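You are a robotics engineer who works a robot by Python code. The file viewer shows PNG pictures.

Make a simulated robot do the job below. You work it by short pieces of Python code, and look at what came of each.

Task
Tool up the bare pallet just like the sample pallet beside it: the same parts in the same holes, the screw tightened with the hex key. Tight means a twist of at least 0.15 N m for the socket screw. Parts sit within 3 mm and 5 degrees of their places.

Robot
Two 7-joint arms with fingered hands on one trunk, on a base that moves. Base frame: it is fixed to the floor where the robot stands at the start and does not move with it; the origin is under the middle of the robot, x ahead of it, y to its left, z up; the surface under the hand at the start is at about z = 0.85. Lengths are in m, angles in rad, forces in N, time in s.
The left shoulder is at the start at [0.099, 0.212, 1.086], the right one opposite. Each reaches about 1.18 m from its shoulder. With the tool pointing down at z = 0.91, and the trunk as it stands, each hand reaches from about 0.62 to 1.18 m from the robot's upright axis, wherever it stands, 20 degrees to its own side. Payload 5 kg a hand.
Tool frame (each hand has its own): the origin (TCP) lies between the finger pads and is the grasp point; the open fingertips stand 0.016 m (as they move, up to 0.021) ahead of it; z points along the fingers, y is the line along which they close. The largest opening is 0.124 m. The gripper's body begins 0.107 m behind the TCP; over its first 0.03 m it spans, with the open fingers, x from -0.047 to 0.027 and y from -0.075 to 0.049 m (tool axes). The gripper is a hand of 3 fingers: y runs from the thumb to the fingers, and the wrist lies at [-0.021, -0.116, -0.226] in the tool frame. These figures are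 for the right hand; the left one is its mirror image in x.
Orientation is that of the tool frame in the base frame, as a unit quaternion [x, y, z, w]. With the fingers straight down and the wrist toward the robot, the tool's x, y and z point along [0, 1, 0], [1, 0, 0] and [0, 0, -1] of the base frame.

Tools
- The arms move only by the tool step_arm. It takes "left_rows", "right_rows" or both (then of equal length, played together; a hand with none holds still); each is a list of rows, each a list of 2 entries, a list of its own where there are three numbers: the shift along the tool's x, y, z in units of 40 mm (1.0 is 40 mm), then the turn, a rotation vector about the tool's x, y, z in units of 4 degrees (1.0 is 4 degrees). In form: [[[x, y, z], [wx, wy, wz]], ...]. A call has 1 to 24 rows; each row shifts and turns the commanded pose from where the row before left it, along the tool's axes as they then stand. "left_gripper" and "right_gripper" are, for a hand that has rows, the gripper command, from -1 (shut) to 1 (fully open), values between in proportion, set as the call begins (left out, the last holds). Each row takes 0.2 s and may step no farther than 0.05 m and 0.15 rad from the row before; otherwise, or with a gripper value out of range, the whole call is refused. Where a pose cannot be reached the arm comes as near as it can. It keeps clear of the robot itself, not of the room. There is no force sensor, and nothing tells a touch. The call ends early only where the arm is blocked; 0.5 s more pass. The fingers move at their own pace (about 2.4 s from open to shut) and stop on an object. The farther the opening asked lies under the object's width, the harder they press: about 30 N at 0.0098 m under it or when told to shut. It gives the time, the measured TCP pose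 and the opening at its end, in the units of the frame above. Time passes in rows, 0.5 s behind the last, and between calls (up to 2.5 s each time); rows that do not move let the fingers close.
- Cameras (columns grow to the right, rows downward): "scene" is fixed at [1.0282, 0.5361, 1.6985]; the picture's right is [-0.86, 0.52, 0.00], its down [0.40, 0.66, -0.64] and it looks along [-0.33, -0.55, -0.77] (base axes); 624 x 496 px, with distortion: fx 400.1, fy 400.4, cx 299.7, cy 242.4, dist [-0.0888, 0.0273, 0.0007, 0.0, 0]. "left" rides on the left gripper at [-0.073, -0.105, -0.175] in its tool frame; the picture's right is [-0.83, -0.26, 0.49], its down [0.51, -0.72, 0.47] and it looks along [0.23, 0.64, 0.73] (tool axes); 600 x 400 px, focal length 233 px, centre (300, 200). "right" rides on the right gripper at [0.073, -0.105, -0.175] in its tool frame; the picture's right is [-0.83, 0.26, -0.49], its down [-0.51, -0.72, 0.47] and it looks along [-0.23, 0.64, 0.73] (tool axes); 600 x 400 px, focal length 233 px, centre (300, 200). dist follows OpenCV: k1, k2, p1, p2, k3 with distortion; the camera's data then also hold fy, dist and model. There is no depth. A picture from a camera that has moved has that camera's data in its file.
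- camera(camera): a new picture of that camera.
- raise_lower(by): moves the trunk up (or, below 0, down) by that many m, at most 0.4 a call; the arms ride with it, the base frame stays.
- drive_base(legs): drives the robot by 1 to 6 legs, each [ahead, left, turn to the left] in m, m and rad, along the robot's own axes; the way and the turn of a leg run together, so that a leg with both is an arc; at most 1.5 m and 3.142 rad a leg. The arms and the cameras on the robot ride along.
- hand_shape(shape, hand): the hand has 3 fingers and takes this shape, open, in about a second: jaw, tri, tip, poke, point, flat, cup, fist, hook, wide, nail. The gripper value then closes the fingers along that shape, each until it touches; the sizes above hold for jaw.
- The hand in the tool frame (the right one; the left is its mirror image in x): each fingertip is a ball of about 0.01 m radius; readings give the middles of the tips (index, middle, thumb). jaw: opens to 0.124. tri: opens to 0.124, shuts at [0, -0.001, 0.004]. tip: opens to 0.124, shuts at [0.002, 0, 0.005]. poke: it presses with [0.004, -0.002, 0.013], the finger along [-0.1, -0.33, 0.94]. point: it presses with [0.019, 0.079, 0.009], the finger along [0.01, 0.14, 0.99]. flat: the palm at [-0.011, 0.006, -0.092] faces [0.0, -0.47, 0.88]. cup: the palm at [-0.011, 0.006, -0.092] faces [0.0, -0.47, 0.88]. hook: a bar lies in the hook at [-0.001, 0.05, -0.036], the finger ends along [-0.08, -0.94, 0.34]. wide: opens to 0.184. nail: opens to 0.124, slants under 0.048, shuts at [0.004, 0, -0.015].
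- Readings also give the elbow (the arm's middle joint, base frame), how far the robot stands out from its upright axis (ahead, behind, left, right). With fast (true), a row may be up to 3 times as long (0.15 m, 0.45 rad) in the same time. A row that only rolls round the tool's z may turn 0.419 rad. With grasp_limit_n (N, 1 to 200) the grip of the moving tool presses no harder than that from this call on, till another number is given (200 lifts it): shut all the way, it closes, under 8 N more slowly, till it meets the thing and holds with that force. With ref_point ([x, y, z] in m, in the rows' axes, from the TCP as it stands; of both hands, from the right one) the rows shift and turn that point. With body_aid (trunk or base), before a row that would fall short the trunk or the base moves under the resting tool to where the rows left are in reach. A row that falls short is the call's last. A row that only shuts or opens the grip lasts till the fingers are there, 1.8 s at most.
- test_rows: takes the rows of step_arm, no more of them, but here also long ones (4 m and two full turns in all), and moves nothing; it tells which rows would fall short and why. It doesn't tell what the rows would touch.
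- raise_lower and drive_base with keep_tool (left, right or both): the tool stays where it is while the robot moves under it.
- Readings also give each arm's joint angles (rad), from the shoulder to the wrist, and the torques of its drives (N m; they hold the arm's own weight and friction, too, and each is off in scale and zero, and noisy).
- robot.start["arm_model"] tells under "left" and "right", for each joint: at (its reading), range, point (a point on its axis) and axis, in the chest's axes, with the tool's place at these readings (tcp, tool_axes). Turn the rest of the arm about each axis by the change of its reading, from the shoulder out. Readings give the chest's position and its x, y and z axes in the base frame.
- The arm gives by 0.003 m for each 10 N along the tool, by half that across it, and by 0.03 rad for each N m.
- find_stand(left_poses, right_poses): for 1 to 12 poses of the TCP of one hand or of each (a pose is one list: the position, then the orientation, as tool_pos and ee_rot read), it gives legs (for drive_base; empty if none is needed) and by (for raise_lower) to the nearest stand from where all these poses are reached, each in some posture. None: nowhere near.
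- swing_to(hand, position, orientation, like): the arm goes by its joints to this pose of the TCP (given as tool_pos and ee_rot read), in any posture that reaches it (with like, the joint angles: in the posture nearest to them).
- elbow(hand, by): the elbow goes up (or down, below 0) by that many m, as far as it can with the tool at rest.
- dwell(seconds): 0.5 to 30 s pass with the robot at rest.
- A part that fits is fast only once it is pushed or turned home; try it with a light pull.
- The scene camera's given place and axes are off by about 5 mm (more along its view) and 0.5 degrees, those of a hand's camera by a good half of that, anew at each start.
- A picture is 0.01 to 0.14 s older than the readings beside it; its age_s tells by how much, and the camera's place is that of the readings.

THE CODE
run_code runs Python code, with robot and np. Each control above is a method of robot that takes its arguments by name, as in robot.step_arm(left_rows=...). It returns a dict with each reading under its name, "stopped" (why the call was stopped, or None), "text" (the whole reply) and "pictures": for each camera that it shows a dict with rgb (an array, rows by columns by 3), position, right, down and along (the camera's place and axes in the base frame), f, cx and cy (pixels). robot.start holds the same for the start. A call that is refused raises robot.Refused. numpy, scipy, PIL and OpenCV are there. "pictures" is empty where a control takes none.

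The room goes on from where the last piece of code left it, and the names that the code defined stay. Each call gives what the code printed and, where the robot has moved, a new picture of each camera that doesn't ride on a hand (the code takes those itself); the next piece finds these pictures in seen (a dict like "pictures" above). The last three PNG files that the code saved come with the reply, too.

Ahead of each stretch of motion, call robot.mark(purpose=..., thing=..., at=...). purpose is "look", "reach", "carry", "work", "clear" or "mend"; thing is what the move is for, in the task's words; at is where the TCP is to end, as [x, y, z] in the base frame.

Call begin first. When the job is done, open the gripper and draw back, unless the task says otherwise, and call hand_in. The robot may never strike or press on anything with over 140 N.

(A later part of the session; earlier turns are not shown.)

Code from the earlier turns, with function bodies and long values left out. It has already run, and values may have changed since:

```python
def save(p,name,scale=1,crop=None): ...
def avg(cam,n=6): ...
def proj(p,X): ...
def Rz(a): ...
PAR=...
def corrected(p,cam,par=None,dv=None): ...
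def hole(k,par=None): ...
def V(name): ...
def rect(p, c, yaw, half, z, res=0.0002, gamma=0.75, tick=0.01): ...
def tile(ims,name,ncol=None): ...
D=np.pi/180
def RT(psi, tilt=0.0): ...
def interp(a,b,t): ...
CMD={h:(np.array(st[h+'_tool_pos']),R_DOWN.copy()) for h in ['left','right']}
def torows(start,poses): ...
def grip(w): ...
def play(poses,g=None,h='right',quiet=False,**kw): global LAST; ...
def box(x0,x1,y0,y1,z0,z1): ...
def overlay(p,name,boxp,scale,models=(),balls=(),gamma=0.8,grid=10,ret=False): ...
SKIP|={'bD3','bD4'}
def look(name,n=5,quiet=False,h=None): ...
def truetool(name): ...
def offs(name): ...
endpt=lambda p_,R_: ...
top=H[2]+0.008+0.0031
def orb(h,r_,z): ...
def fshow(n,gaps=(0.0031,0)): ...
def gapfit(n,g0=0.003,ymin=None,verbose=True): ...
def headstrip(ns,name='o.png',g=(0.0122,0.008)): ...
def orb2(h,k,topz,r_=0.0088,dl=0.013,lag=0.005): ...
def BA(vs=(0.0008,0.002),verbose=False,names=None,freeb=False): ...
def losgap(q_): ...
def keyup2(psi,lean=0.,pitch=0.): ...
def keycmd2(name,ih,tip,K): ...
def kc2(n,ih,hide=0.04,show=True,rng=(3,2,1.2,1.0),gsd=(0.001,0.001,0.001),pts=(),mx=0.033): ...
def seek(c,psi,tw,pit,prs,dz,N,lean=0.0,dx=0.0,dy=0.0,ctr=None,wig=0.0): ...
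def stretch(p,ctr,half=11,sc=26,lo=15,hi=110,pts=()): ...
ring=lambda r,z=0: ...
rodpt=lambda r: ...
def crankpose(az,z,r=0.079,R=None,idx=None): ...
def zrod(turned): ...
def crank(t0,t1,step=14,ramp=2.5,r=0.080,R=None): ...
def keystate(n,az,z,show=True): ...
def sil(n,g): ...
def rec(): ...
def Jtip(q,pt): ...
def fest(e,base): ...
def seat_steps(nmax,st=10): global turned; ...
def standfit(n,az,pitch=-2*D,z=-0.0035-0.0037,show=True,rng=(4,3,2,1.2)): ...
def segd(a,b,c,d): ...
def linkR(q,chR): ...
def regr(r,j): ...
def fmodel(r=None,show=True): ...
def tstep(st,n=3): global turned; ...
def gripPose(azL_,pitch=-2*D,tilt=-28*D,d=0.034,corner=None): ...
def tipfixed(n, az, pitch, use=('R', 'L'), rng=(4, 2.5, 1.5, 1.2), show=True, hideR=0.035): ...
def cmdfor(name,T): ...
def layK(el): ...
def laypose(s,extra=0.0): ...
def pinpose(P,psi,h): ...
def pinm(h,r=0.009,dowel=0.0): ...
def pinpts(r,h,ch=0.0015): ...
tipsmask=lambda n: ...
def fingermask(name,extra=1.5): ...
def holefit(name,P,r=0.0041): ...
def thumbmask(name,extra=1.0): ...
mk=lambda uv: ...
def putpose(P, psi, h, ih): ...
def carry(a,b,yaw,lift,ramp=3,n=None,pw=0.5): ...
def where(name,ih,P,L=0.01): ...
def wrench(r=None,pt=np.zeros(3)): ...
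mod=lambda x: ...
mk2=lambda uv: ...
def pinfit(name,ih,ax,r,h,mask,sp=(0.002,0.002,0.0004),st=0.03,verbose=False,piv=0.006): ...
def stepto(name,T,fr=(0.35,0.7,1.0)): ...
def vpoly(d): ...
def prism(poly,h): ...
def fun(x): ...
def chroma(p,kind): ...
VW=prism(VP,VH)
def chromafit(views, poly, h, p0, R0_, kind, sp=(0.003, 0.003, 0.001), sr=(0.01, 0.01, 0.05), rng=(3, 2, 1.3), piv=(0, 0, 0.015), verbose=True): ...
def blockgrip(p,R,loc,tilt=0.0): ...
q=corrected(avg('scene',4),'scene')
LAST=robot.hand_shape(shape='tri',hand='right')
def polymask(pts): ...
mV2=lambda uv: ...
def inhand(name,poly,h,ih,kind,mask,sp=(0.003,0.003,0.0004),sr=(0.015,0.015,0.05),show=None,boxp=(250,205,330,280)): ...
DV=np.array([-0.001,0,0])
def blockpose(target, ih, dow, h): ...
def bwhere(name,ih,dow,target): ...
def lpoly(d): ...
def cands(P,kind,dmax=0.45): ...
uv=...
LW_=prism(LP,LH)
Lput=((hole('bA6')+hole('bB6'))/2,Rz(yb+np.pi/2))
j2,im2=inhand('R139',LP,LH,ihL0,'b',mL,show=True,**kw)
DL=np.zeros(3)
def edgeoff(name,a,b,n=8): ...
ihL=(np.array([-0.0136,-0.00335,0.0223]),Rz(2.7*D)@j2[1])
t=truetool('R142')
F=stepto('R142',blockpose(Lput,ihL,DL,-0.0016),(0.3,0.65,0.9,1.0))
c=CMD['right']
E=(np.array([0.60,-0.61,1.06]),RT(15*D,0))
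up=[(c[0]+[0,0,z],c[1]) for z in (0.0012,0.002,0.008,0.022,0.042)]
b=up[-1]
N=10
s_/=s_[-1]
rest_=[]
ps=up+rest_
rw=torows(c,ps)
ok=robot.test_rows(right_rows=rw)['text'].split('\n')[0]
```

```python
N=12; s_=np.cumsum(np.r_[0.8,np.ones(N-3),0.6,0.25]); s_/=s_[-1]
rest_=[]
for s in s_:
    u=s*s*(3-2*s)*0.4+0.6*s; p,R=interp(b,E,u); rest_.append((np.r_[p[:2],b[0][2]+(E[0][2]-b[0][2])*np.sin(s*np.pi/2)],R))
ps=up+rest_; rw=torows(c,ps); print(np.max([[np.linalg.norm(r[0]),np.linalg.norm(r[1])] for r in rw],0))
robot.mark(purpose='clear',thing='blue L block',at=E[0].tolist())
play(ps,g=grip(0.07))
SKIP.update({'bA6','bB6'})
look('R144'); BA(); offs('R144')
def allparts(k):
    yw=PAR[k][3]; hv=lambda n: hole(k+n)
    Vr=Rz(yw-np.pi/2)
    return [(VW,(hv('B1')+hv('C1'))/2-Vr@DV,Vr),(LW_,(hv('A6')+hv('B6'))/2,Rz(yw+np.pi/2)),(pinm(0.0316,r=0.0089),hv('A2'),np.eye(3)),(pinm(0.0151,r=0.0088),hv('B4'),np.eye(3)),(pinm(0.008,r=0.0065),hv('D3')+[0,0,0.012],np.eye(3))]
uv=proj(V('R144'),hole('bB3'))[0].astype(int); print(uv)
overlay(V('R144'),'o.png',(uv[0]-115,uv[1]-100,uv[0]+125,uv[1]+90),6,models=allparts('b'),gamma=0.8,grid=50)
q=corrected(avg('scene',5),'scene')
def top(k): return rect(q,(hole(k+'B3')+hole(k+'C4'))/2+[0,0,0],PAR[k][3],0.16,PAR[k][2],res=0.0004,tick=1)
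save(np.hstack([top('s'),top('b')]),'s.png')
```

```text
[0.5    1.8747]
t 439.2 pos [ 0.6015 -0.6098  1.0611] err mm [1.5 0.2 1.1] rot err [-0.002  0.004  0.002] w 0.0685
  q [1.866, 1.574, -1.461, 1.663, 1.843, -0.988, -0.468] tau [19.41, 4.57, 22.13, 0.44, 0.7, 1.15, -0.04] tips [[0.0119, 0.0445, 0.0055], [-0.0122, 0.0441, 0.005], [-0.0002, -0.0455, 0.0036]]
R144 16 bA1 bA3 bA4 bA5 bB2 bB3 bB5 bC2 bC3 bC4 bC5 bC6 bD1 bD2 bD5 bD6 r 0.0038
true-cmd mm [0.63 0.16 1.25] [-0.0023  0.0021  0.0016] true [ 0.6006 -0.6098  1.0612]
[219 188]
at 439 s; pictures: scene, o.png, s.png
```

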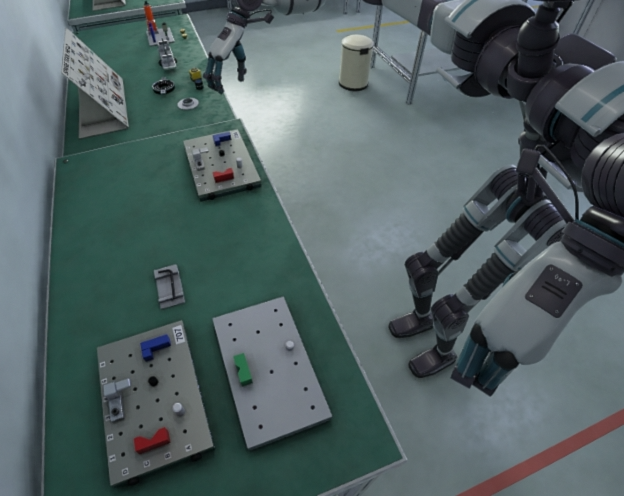

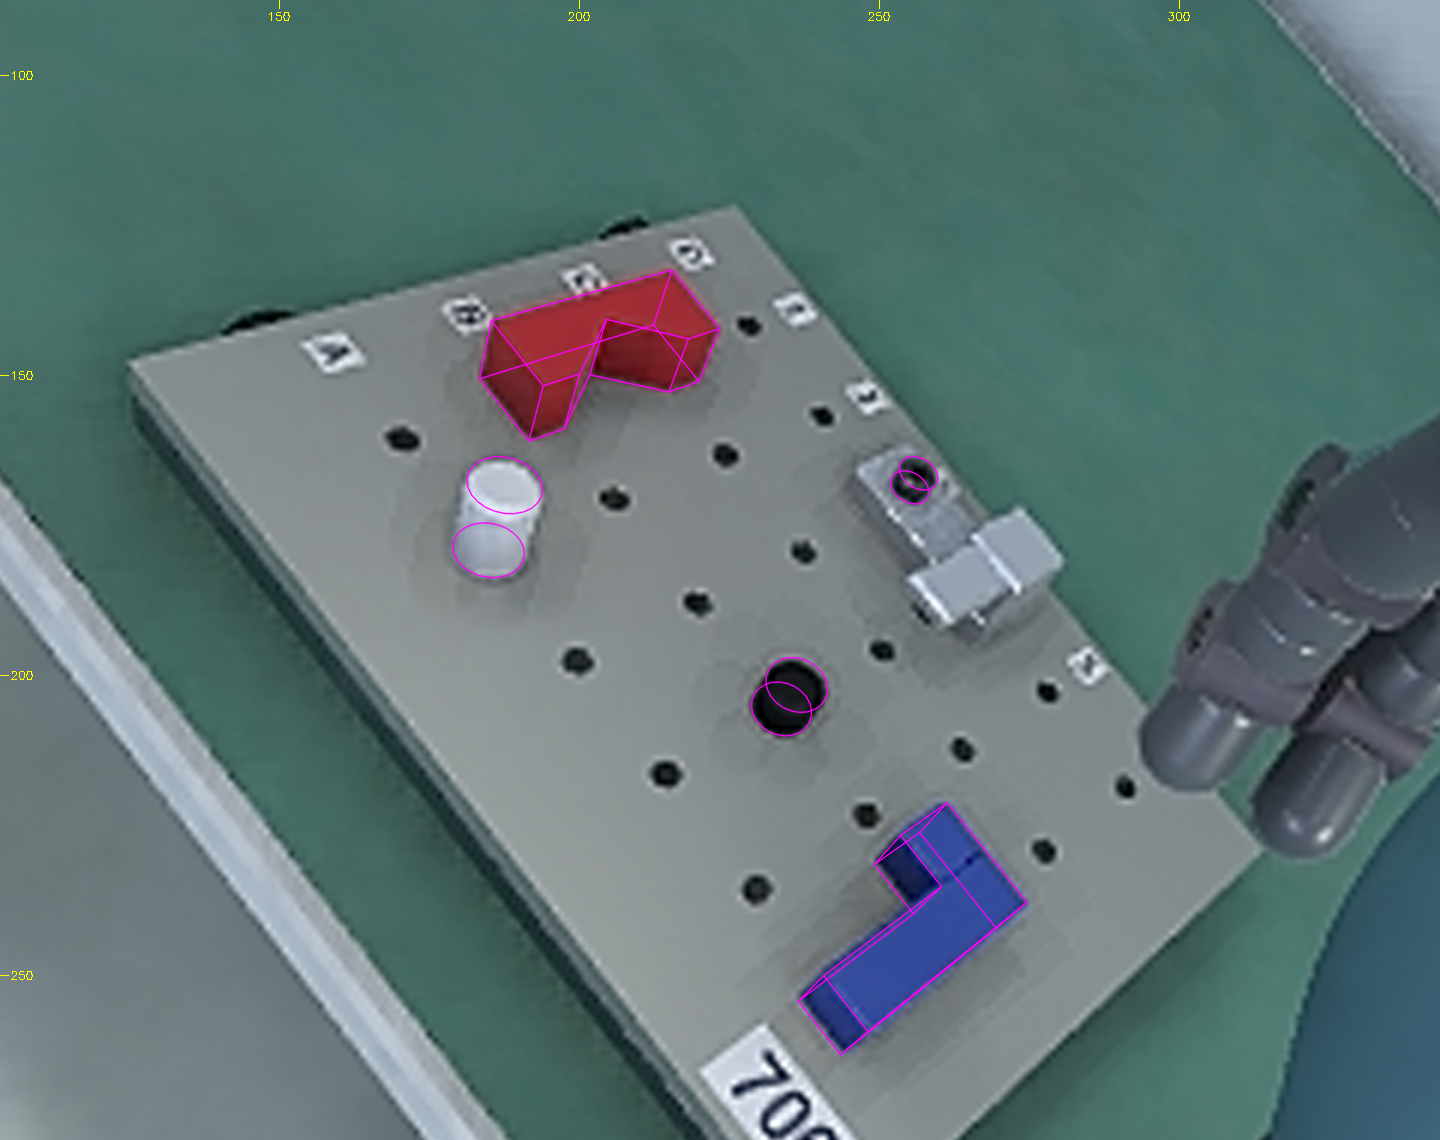

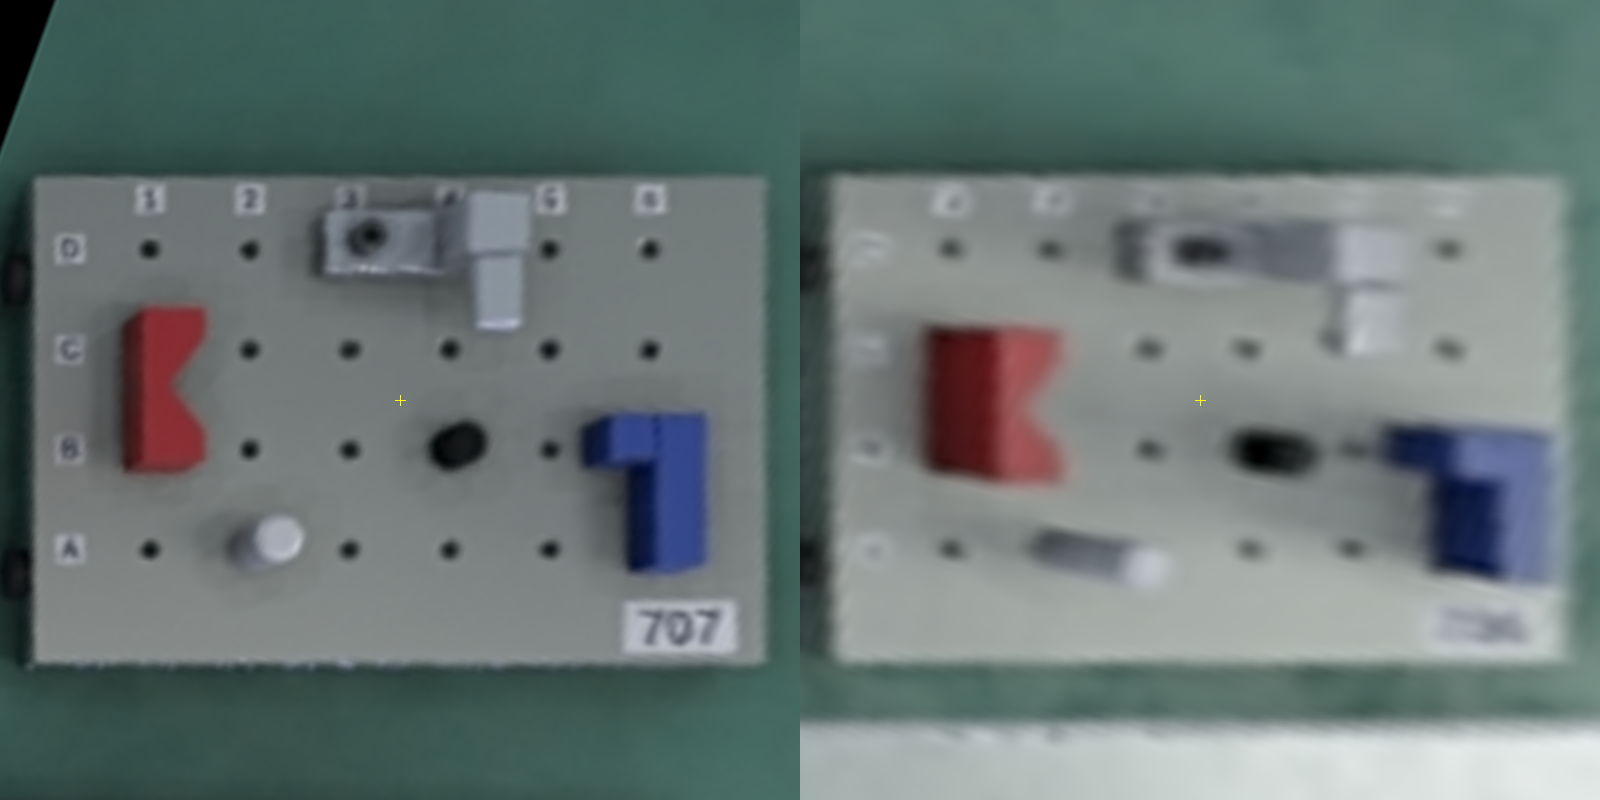

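```python
def clampm(k):
    R=Rz(PAR[k][3]); o=hole(k+'A1'); out=[]
    for (u0,u1,v0,v1,z0,z1) in ((108,132,66,134,0,12),(108,132,110,134,12,36),(80,108,113,131,27,35)):
        out.append((box(u0/1e3,u1/1e3,-v1/1e3,-v0/1e3,z0/1e3,z1/1e3),o,R))
    return out
uv=proj(V('R137'),hole('sB3'))[0].astype(int); print(uv)
im1=overlay(V('R137'),'t.png',(uv[0]-90,uv[1]-75,uv[0]+90,uv[1]+75),5,models=allparts('s')+clampm('s'),gamma=0.8,grid=50,ret=True)
uv=proj(V('R144'),hole('bD4'))[0].astype(int)
im2=overlay(V('R144'),'t.png',(uv[0]-40,uv[1]-40,uv[0]+35,uv[1]+35),10,models=allparts('b')+clampm('b'),gamma=0.8,grid=50,ret=True)
tile([im1,im2],'o.png',2)
s0=robot.start['pictures']['scene']; print(np.shape(s0['rgb']))
a=np.asarray(s0['rgb'])[110:496,60:360]; b_=np.clip(q['rgb'],0,255).astype(np.uint8)[110:496,60:360]
save(np.hstack([a,b_]),'s.png',3)
print(LAST['right_grip_width'],LAST['left_grip_width'])
```

```text
[267 126]
(496, 624, 3)
0.0685 0.0122
at 439 s; pictures: o.png, s.png
```

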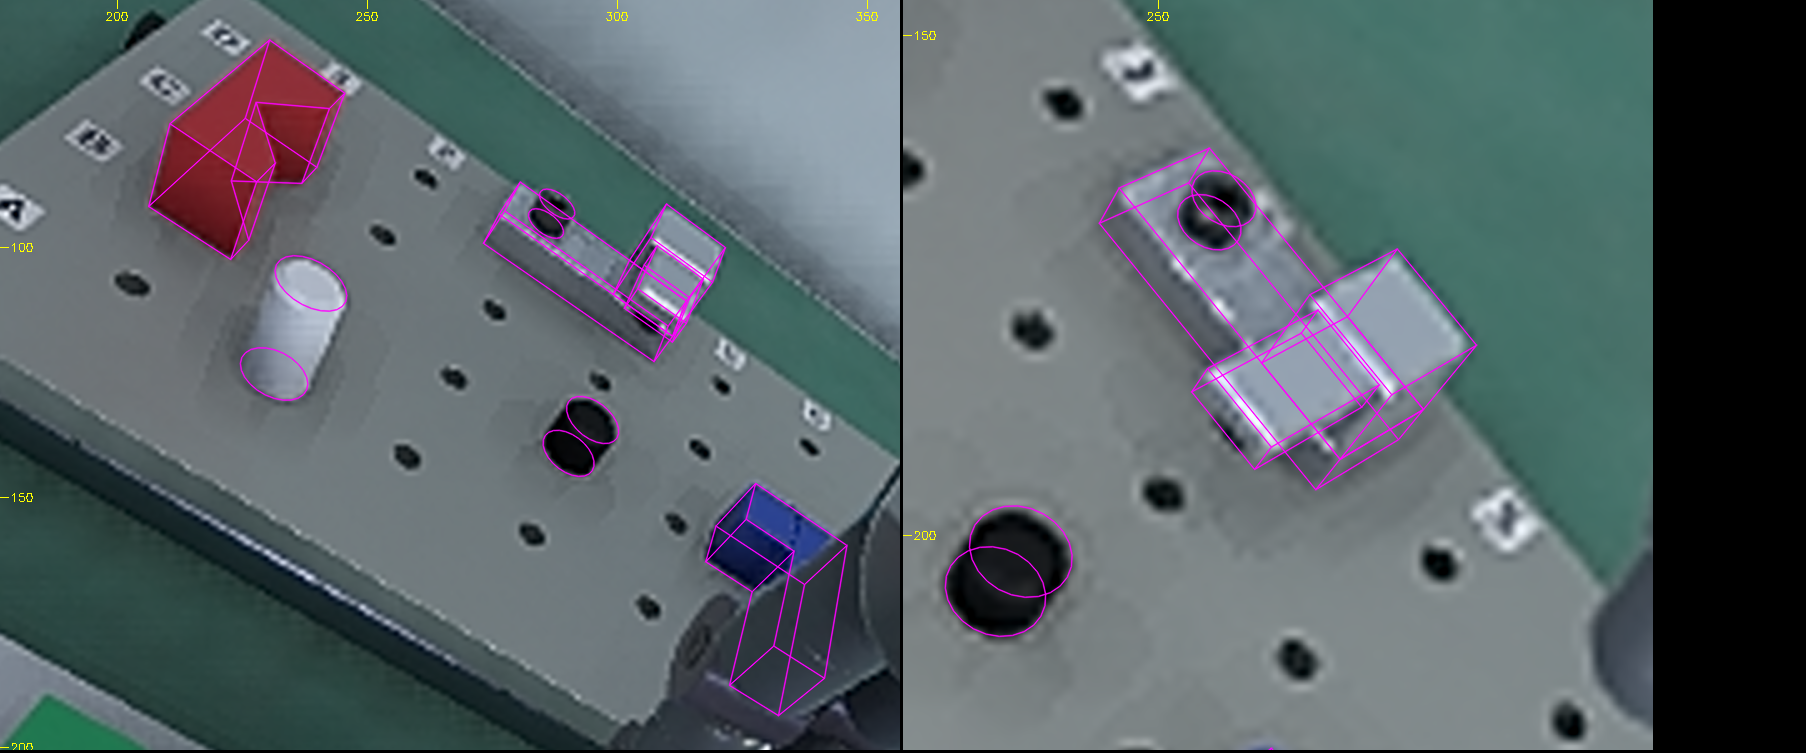

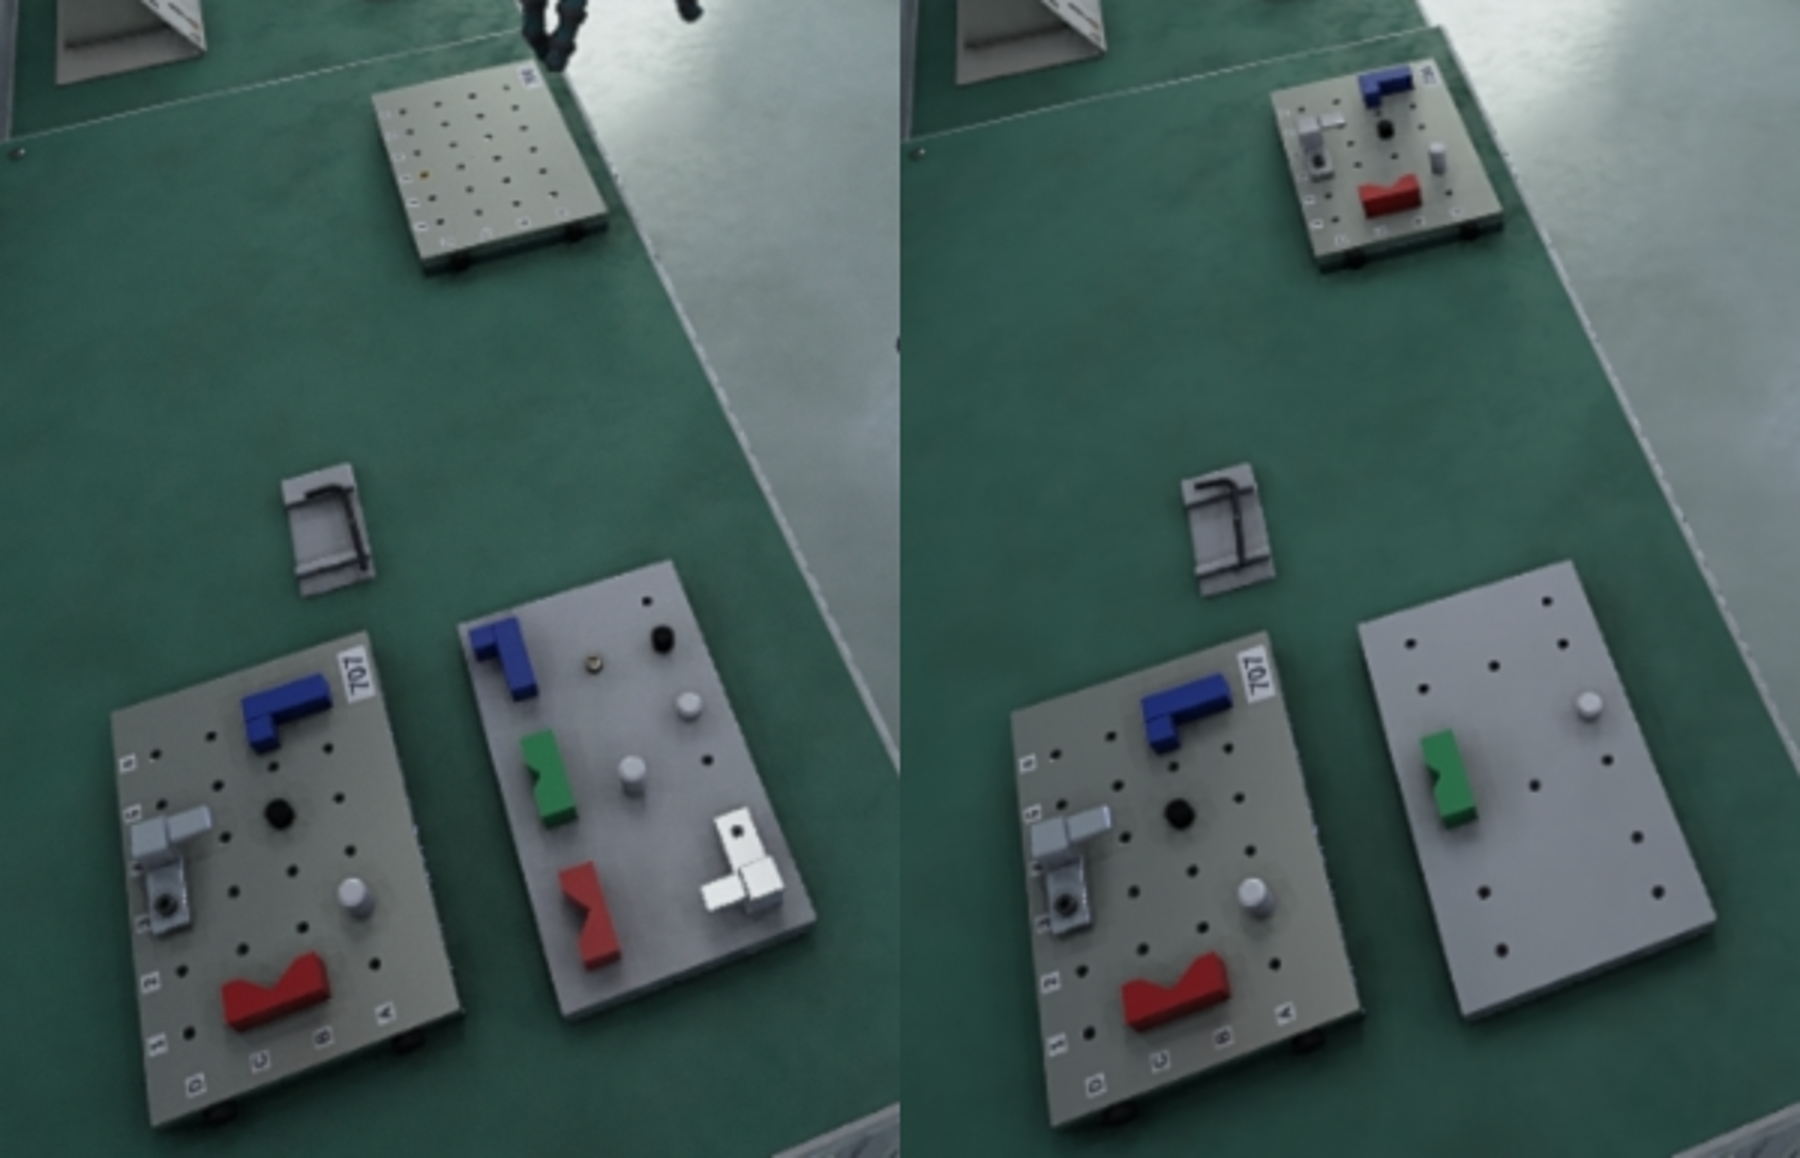

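```python
robot.mark(purpose='clear',thing='hands, job finished',at=CMD['right'][0].tolist())
z=[[[0,0,0],[0,0,0]]]
LAST=robot.step_arm(left_rows=z,right_rows=z,left_gripper=1.0,right_gripper=1.0)
print(LAST['stopped'],LAST['left_grip_width'],LAST['right_grip_width'],LAST['right_tool_pos'],LAST['left_tool_pos'])
```

```text
None 0.1139 0.1173 [0.6014, -0.6098, 1.061] [0.7419, 0.4802, 1.2512]
at 445 s; pictures: scene
```

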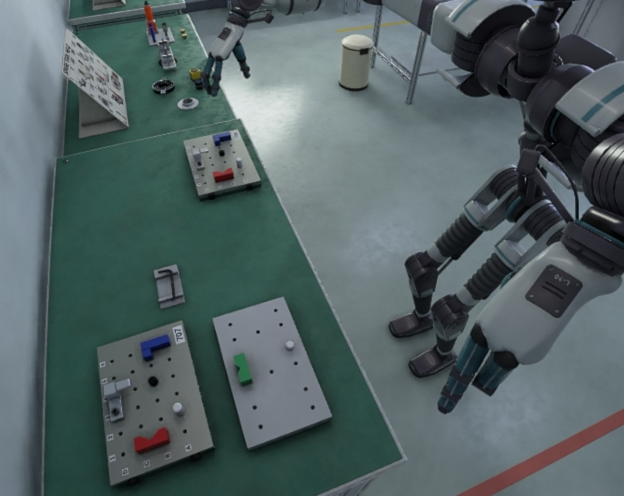

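Request:
hand_in()

```text
Handed in.
```

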